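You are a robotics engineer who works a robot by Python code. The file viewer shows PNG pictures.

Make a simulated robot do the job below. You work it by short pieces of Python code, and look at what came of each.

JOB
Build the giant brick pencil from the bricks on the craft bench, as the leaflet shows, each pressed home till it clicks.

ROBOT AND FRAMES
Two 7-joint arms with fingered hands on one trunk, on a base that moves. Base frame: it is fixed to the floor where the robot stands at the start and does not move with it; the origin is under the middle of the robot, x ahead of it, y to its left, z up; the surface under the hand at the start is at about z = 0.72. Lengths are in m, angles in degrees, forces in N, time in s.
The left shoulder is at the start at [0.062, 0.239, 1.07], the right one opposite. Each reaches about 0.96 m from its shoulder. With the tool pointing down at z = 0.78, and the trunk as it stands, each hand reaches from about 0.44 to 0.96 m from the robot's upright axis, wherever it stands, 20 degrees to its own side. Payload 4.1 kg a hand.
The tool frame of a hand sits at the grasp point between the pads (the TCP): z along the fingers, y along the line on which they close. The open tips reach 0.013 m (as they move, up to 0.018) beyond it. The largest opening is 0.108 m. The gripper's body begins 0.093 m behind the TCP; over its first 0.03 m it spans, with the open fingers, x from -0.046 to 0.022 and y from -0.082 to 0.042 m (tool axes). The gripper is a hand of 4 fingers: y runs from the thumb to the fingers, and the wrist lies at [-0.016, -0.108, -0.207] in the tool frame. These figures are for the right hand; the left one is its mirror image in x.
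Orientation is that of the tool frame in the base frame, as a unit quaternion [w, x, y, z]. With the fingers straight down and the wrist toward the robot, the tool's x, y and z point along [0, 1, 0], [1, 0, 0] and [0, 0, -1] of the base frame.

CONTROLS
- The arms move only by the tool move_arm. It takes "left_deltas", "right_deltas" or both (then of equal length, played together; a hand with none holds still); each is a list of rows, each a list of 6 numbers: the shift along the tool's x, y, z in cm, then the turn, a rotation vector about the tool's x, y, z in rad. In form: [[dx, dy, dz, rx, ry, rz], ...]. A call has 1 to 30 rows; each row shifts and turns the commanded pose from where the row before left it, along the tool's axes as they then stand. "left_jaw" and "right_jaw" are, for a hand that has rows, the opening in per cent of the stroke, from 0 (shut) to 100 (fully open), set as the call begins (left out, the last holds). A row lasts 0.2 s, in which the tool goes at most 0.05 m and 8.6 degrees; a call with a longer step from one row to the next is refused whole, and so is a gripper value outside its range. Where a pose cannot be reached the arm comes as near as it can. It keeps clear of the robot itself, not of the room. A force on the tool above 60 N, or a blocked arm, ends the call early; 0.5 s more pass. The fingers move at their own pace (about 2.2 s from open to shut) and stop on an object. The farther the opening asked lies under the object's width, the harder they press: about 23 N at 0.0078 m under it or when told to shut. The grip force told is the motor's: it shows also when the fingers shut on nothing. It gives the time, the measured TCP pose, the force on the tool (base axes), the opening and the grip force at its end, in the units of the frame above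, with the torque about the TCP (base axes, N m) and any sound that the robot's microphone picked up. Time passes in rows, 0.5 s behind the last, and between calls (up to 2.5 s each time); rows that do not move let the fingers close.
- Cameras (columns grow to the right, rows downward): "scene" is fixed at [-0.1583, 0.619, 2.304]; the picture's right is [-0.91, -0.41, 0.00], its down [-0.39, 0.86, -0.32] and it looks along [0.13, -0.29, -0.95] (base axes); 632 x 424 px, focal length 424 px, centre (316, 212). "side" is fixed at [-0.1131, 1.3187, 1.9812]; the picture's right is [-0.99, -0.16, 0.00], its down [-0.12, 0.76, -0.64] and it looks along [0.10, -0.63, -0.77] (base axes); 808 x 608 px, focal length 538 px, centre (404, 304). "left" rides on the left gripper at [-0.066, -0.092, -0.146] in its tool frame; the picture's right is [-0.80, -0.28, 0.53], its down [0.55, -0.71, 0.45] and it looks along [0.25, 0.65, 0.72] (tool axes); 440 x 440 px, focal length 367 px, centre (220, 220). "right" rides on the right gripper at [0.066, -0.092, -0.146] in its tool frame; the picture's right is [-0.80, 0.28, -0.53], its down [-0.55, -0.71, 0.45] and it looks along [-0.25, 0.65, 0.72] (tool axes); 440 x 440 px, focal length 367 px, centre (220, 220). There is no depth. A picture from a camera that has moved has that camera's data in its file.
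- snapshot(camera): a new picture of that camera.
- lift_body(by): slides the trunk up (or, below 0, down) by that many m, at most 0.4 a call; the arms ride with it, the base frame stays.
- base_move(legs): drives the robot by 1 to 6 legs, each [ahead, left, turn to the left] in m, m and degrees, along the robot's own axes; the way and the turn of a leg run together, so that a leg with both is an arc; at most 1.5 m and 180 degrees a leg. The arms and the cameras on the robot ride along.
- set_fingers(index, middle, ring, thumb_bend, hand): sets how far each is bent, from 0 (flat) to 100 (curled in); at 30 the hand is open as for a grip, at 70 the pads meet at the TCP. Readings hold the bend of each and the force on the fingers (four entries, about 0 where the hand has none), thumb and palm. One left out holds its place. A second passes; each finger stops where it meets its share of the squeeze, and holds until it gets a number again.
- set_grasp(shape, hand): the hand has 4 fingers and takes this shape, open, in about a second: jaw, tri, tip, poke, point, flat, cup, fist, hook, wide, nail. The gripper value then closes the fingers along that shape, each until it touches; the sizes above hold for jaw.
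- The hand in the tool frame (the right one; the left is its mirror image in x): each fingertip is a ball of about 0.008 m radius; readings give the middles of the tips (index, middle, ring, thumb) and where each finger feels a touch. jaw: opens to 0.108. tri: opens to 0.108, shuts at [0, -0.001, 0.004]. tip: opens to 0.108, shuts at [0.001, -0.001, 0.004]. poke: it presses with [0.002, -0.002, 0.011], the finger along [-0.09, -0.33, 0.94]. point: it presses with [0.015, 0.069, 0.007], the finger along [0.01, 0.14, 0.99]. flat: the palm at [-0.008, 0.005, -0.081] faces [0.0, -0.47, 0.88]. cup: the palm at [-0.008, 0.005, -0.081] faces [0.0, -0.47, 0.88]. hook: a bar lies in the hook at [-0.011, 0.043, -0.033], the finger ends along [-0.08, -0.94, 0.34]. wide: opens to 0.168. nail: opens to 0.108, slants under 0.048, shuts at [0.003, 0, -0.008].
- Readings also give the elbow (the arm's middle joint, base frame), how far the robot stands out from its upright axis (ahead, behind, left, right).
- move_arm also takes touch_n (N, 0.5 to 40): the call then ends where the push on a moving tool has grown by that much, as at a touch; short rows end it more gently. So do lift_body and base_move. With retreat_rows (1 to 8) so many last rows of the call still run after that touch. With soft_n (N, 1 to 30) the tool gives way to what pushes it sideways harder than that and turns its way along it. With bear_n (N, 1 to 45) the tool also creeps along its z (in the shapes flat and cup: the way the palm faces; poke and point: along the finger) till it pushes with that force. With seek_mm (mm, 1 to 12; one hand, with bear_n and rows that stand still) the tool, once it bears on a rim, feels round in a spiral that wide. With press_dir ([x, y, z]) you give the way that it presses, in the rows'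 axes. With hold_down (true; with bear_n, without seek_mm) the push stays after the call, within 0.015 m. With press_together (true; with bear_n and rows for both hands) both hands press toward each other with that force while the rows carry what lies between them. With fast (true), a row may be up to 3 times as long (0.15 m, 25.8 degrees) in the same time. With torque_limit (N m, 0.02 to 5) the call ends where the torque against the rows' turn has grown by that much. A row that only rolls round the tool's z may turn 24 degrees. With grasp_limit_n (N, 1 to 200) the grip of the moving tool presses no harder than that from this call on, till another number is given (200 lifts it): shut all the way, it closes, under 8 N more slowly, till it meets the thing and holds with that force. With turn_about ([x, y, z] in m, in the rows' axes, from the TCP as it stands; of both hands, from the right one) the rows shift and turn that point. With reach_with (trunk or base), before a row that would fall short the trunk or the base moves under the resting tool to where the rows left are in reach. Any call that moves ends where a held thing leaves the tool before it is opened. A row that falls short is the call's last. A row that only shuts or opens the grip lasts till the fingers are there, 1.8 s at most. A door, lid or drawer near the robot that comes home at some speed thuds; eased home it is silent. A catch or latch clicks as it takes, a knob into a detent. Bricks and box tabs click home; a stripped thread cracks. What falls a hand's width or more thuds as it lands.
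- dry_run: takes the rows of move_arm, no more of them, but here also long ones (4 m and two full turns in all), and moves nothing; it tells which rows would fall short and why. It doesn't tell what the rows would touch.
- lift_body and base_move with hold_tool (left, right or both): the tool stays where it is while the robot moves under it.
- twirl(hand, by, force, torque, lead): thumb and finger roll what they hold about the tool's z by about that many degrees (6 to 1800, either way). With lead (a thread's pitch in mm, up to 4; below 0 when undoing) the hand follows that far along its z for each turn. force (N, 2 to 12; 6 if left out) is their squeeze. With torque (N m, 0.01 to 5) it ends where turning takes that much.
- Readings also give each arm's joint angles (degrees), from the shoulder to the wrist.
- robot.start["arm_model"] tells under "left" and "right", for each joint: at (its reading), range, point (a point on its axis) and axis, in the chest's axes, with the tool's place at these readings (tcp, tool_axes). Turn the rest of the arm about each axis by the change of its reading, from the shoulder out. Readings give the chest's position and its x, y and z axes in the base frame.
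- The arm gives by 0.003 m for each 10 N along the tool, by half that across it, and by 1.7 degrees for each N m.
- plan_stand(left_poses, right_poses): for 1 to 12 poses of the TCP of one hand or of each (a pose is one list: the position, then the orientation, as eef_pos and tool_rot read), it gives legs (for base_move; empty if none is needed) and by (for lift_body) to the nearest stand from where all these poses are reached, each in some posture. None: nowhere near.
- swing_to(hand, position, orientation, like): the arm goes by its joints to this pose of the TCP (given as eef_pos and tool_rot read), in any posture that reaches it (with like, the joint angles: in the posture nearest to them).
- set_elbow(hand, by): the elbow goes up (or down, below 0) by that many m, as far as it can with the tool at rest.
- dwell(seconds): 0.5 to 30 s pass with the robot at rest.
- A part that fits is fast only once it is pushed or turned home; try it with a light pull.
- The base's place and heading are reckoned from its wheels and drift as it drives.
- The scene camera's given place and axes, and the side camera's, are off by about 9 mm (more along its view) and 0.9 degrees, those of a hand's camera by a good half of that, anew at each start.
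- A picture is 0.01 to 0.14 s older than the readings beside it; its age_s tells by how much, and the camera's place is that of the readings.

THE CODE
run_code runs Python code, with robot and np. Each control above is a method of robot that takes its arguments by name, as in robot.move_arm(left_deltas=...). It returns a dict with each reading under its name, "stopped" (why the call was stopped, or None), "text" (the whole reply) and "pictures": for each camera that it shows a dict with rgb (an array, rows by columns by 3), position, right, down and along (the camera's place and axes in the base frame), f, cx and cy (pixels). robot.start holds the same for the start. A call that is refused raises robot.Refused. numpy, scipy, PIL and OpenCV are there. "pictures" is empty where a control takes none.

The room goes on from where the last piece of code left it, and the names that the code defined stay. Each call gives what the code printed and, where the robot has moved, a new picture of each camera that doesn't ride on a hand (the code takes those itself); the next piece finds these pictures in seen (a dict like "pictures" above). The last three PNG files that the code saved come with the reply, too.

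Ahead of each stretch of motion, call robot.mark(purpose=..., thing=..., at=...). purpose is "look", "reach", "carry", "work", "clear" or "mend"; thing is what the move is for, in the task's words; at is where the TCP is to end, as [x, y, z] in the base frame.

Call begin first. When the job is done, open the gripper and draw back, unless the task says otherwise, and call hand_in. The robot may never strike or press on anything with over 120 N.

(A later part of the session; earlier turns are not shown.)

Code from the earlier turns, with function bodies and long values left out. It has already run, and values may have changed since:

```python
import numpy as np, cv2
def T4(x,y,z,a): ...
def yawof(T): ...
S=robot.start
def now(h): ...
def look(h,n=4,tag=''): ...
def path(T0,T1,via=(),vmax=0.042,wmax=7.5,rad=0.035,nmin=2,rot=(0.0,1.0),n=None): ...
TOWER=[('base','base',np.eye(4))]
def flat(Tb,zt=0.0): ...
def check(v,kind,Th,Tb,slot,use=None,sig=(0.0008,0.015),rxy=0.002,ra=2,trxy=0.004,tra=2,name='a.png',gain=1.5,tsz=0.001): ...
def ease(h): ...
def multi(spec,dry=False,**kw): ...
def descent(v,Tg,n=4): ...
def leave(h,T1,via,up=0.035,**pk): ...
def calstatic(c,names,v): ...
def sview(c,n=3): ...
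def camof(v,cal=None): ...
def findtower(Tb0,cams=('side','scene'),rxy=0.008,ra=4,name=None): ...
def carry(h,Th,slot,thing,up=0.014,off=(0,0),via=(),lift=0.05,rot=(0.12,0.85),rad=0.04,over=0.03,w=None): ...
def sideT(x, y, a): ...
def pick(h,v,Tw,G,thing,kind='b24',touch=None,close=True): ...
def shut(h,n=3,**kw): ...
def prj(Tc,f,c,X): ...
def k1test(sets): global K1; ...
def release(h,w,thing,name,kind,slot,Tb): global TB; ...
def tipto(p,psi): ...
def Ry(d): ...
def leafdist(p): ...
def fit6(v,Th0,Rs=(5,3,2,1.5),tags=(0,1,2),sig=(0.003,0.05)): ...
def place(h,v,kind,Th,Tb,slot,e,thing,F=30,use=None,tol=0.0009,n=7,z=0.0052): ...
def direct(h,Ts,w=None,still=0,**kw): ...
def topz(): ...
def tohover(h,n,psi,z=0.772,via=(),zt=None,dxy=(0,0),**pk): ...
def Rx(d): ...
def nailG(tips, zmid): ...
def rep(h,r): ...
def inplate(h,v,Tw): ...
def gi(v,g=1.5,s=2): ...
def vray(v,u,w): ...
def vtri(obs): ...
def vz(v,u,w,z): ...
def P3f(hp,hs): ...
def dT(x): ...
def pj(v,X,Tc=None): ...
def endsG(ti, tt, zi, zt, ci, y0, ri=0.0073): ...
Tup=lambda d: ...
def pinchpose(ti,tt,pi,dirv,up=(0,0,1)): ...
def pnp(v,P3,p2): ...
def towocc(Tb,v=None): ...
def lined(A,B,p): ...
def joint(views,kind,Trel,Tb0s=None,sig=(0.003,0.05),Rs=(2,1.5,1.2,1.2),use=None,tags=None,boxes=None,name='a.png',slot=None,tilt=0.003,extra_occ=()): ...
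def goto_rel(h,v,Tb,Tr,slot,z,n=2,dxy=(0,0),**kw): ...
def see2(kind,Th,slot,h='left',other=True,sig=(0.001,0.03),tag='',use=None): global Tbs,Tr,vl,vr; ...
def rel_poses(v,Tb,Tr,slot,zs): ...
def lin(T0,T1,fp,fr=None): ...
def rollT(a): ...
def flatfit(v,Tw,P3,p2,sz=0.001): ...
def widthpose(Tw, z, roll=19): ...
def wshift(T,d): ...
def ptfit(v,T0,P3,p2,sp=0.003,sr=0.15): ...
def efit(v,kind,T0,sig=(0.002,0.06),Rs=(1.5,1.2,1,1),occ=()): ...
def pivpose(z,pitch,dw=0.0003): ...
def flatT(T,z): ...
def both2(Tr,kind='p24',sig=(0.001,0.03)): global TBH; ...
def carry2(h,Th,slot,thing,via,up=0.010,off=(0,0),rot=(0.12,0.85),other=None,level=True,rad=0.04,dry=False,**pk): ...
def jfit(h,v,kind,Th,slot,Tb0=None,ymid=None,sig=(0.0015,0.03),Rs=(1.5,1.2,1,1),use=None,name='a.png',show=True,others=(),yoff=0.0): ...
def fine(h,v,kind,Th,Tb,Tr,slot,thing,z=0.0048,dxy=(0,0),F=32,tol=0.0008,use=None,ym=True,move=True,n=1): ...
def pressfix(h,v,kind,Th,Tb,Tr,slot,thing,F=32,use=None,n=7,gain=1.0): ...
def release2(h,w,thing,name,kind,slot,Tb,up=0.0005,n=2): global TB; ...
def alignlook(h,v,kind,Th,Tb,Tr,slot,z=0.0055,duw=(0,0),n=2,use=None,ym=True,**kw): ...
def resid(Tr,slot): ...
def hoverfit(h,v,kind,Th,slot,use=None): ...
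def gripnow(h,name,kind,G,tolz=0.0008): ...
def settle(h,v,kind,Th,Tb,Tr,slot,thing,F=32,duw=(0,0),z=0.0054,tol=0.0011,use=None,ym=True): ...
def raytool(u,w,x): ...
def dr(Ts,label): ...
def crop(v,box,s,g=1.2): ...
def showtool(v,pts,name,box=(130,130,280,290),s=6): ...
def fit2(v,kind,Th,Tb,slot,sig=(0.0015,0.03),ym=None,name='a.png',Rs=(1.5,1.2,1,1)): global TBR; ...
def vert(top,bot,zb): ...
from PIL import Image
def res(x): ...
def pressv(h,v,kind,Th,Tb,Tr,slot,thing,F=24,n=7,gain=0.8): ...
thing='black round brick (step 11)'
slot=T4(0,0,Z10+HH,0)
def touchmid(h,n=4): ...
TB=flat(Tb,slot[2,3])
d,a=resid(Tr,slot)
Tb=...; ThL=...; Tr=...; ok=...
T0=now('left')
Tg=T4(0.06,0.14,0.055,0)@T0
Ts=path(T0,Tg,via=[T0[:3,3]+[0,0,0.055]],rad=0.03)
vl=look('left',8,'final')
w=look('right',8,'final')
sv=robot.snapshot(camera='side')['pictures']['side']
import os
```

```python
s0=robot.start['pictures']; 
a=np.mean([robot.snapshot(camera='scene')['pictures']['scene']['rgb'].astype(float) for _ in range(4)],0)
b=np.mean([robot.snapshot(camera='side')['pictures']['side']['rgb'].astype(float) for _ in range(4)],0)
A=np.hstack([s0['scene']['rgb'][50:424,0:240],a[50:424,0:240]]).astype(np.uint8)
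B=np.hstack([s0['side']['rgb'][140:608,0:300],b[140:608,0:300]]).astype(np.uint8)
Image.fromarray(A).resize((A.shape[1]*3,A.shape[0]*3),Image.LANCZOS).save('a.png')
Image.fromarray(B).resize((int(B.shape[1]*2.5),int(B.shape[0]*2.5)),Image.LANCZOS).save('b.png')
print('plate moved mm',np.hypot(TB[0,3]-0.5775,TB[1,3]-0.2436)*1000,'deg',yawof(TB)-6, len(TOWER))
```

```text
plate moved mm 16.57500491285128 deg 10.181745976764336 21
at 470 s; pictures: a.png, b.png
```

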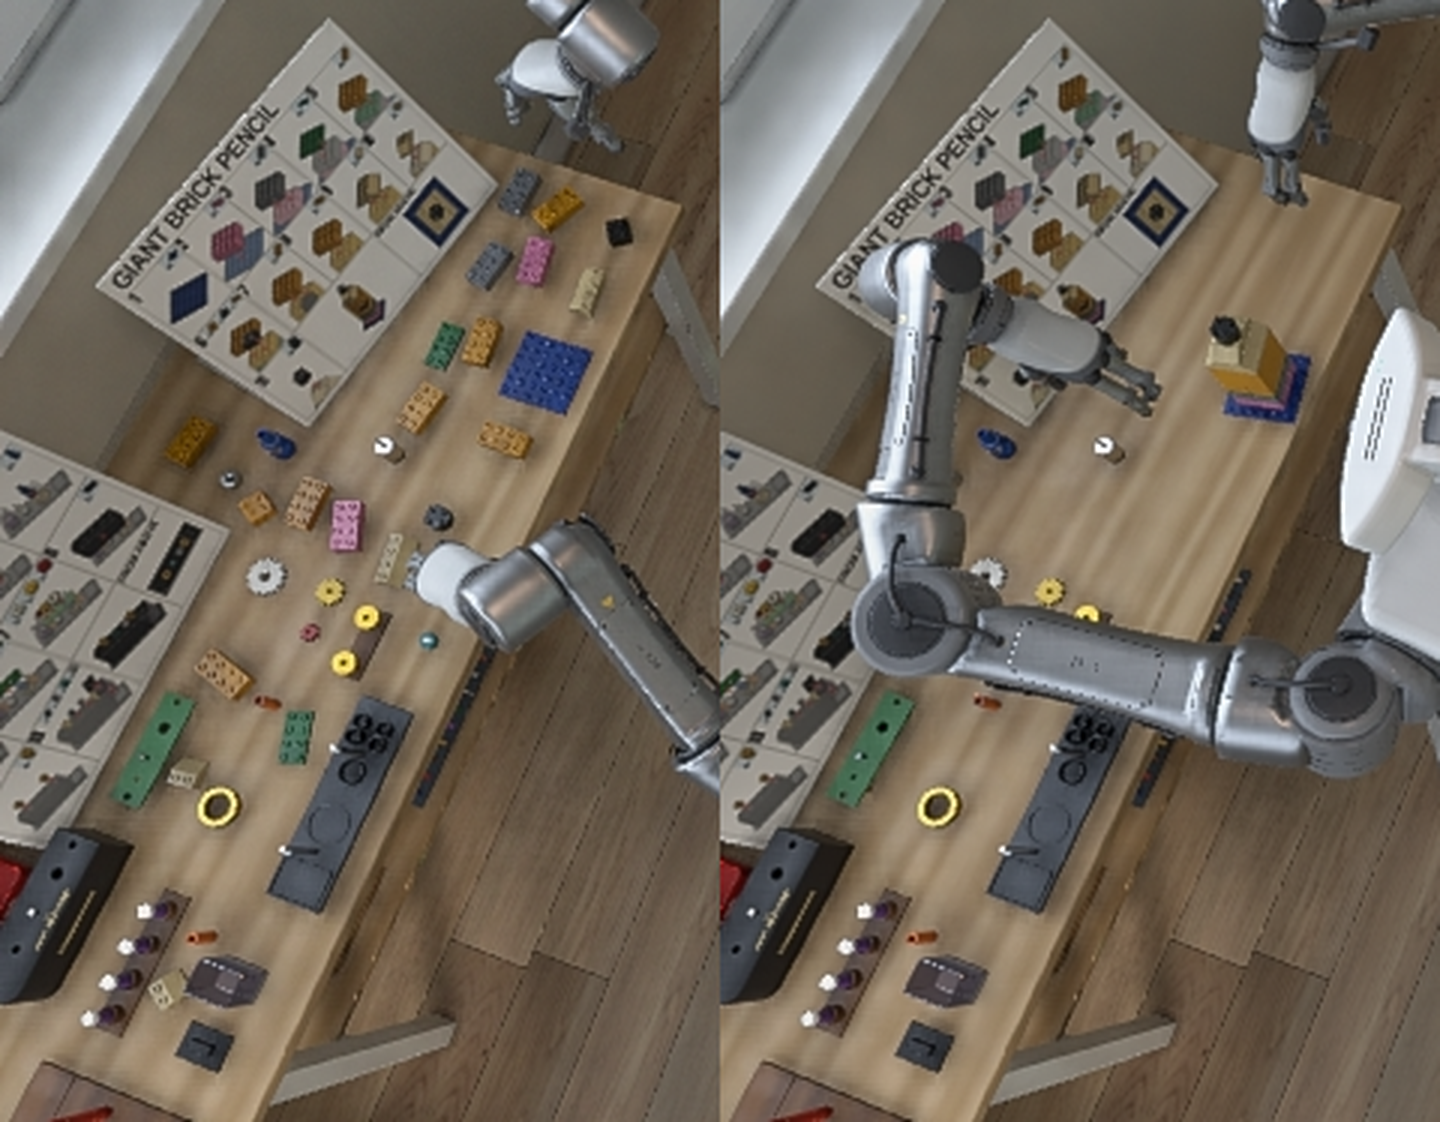

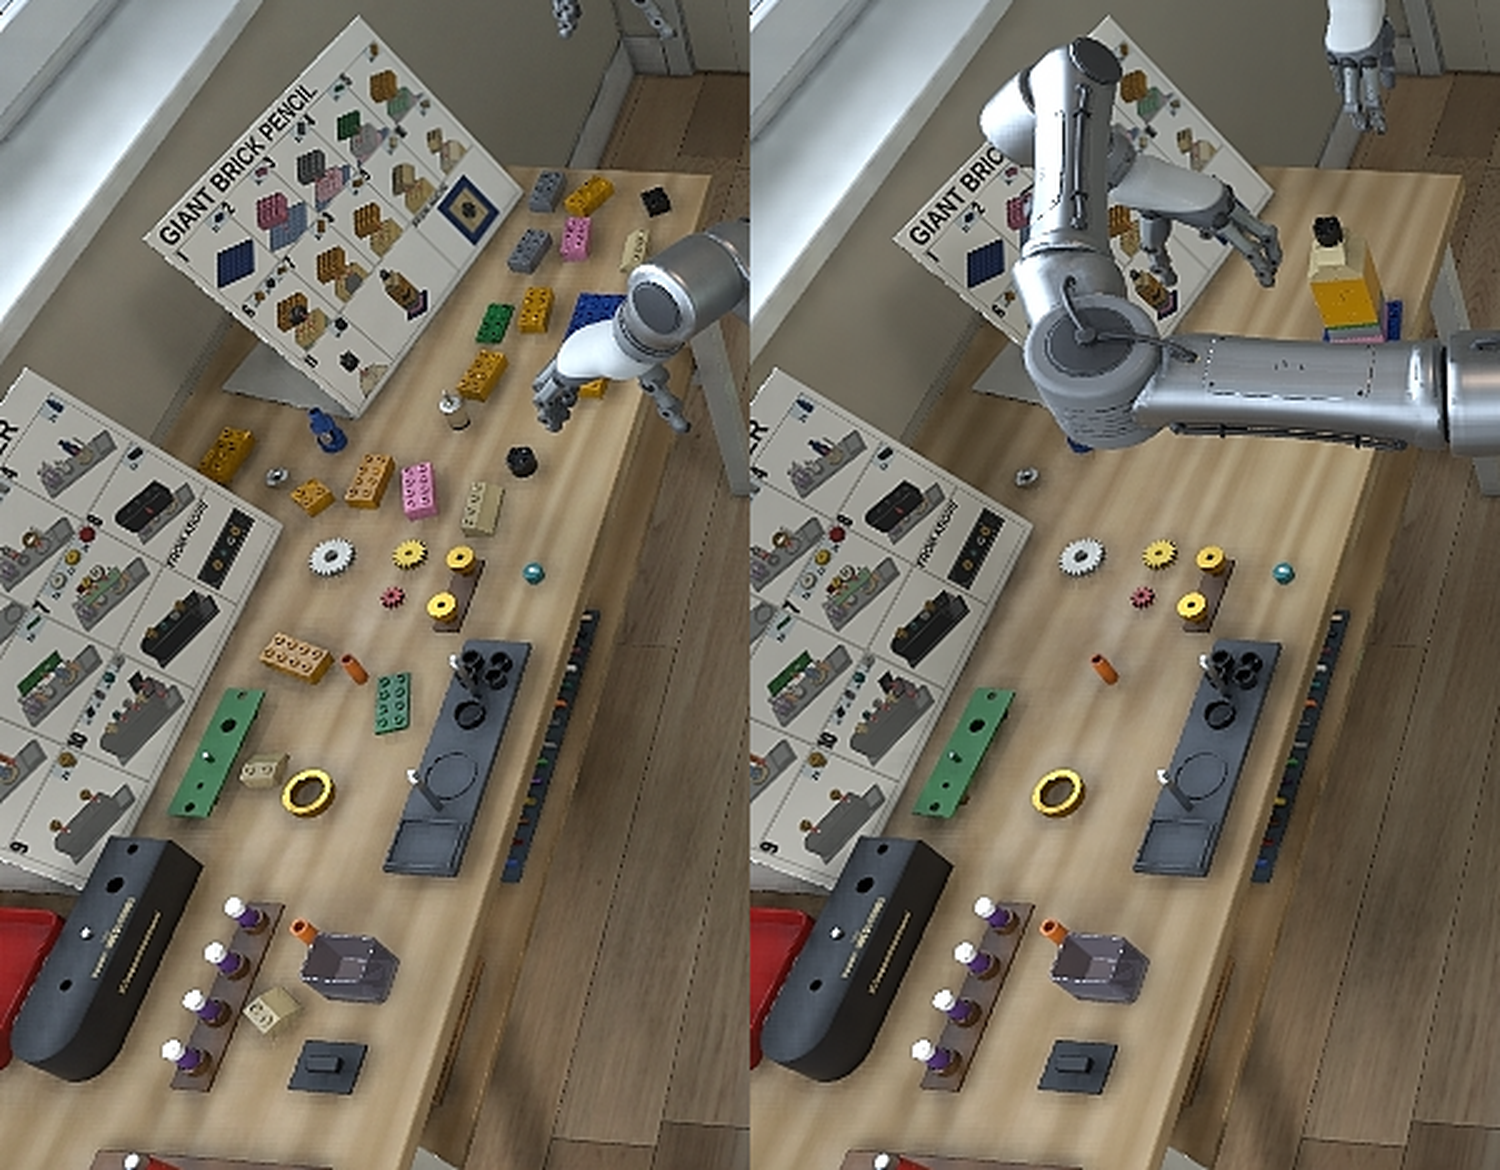

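Request:
hand_in()

```text
Handed in.
```

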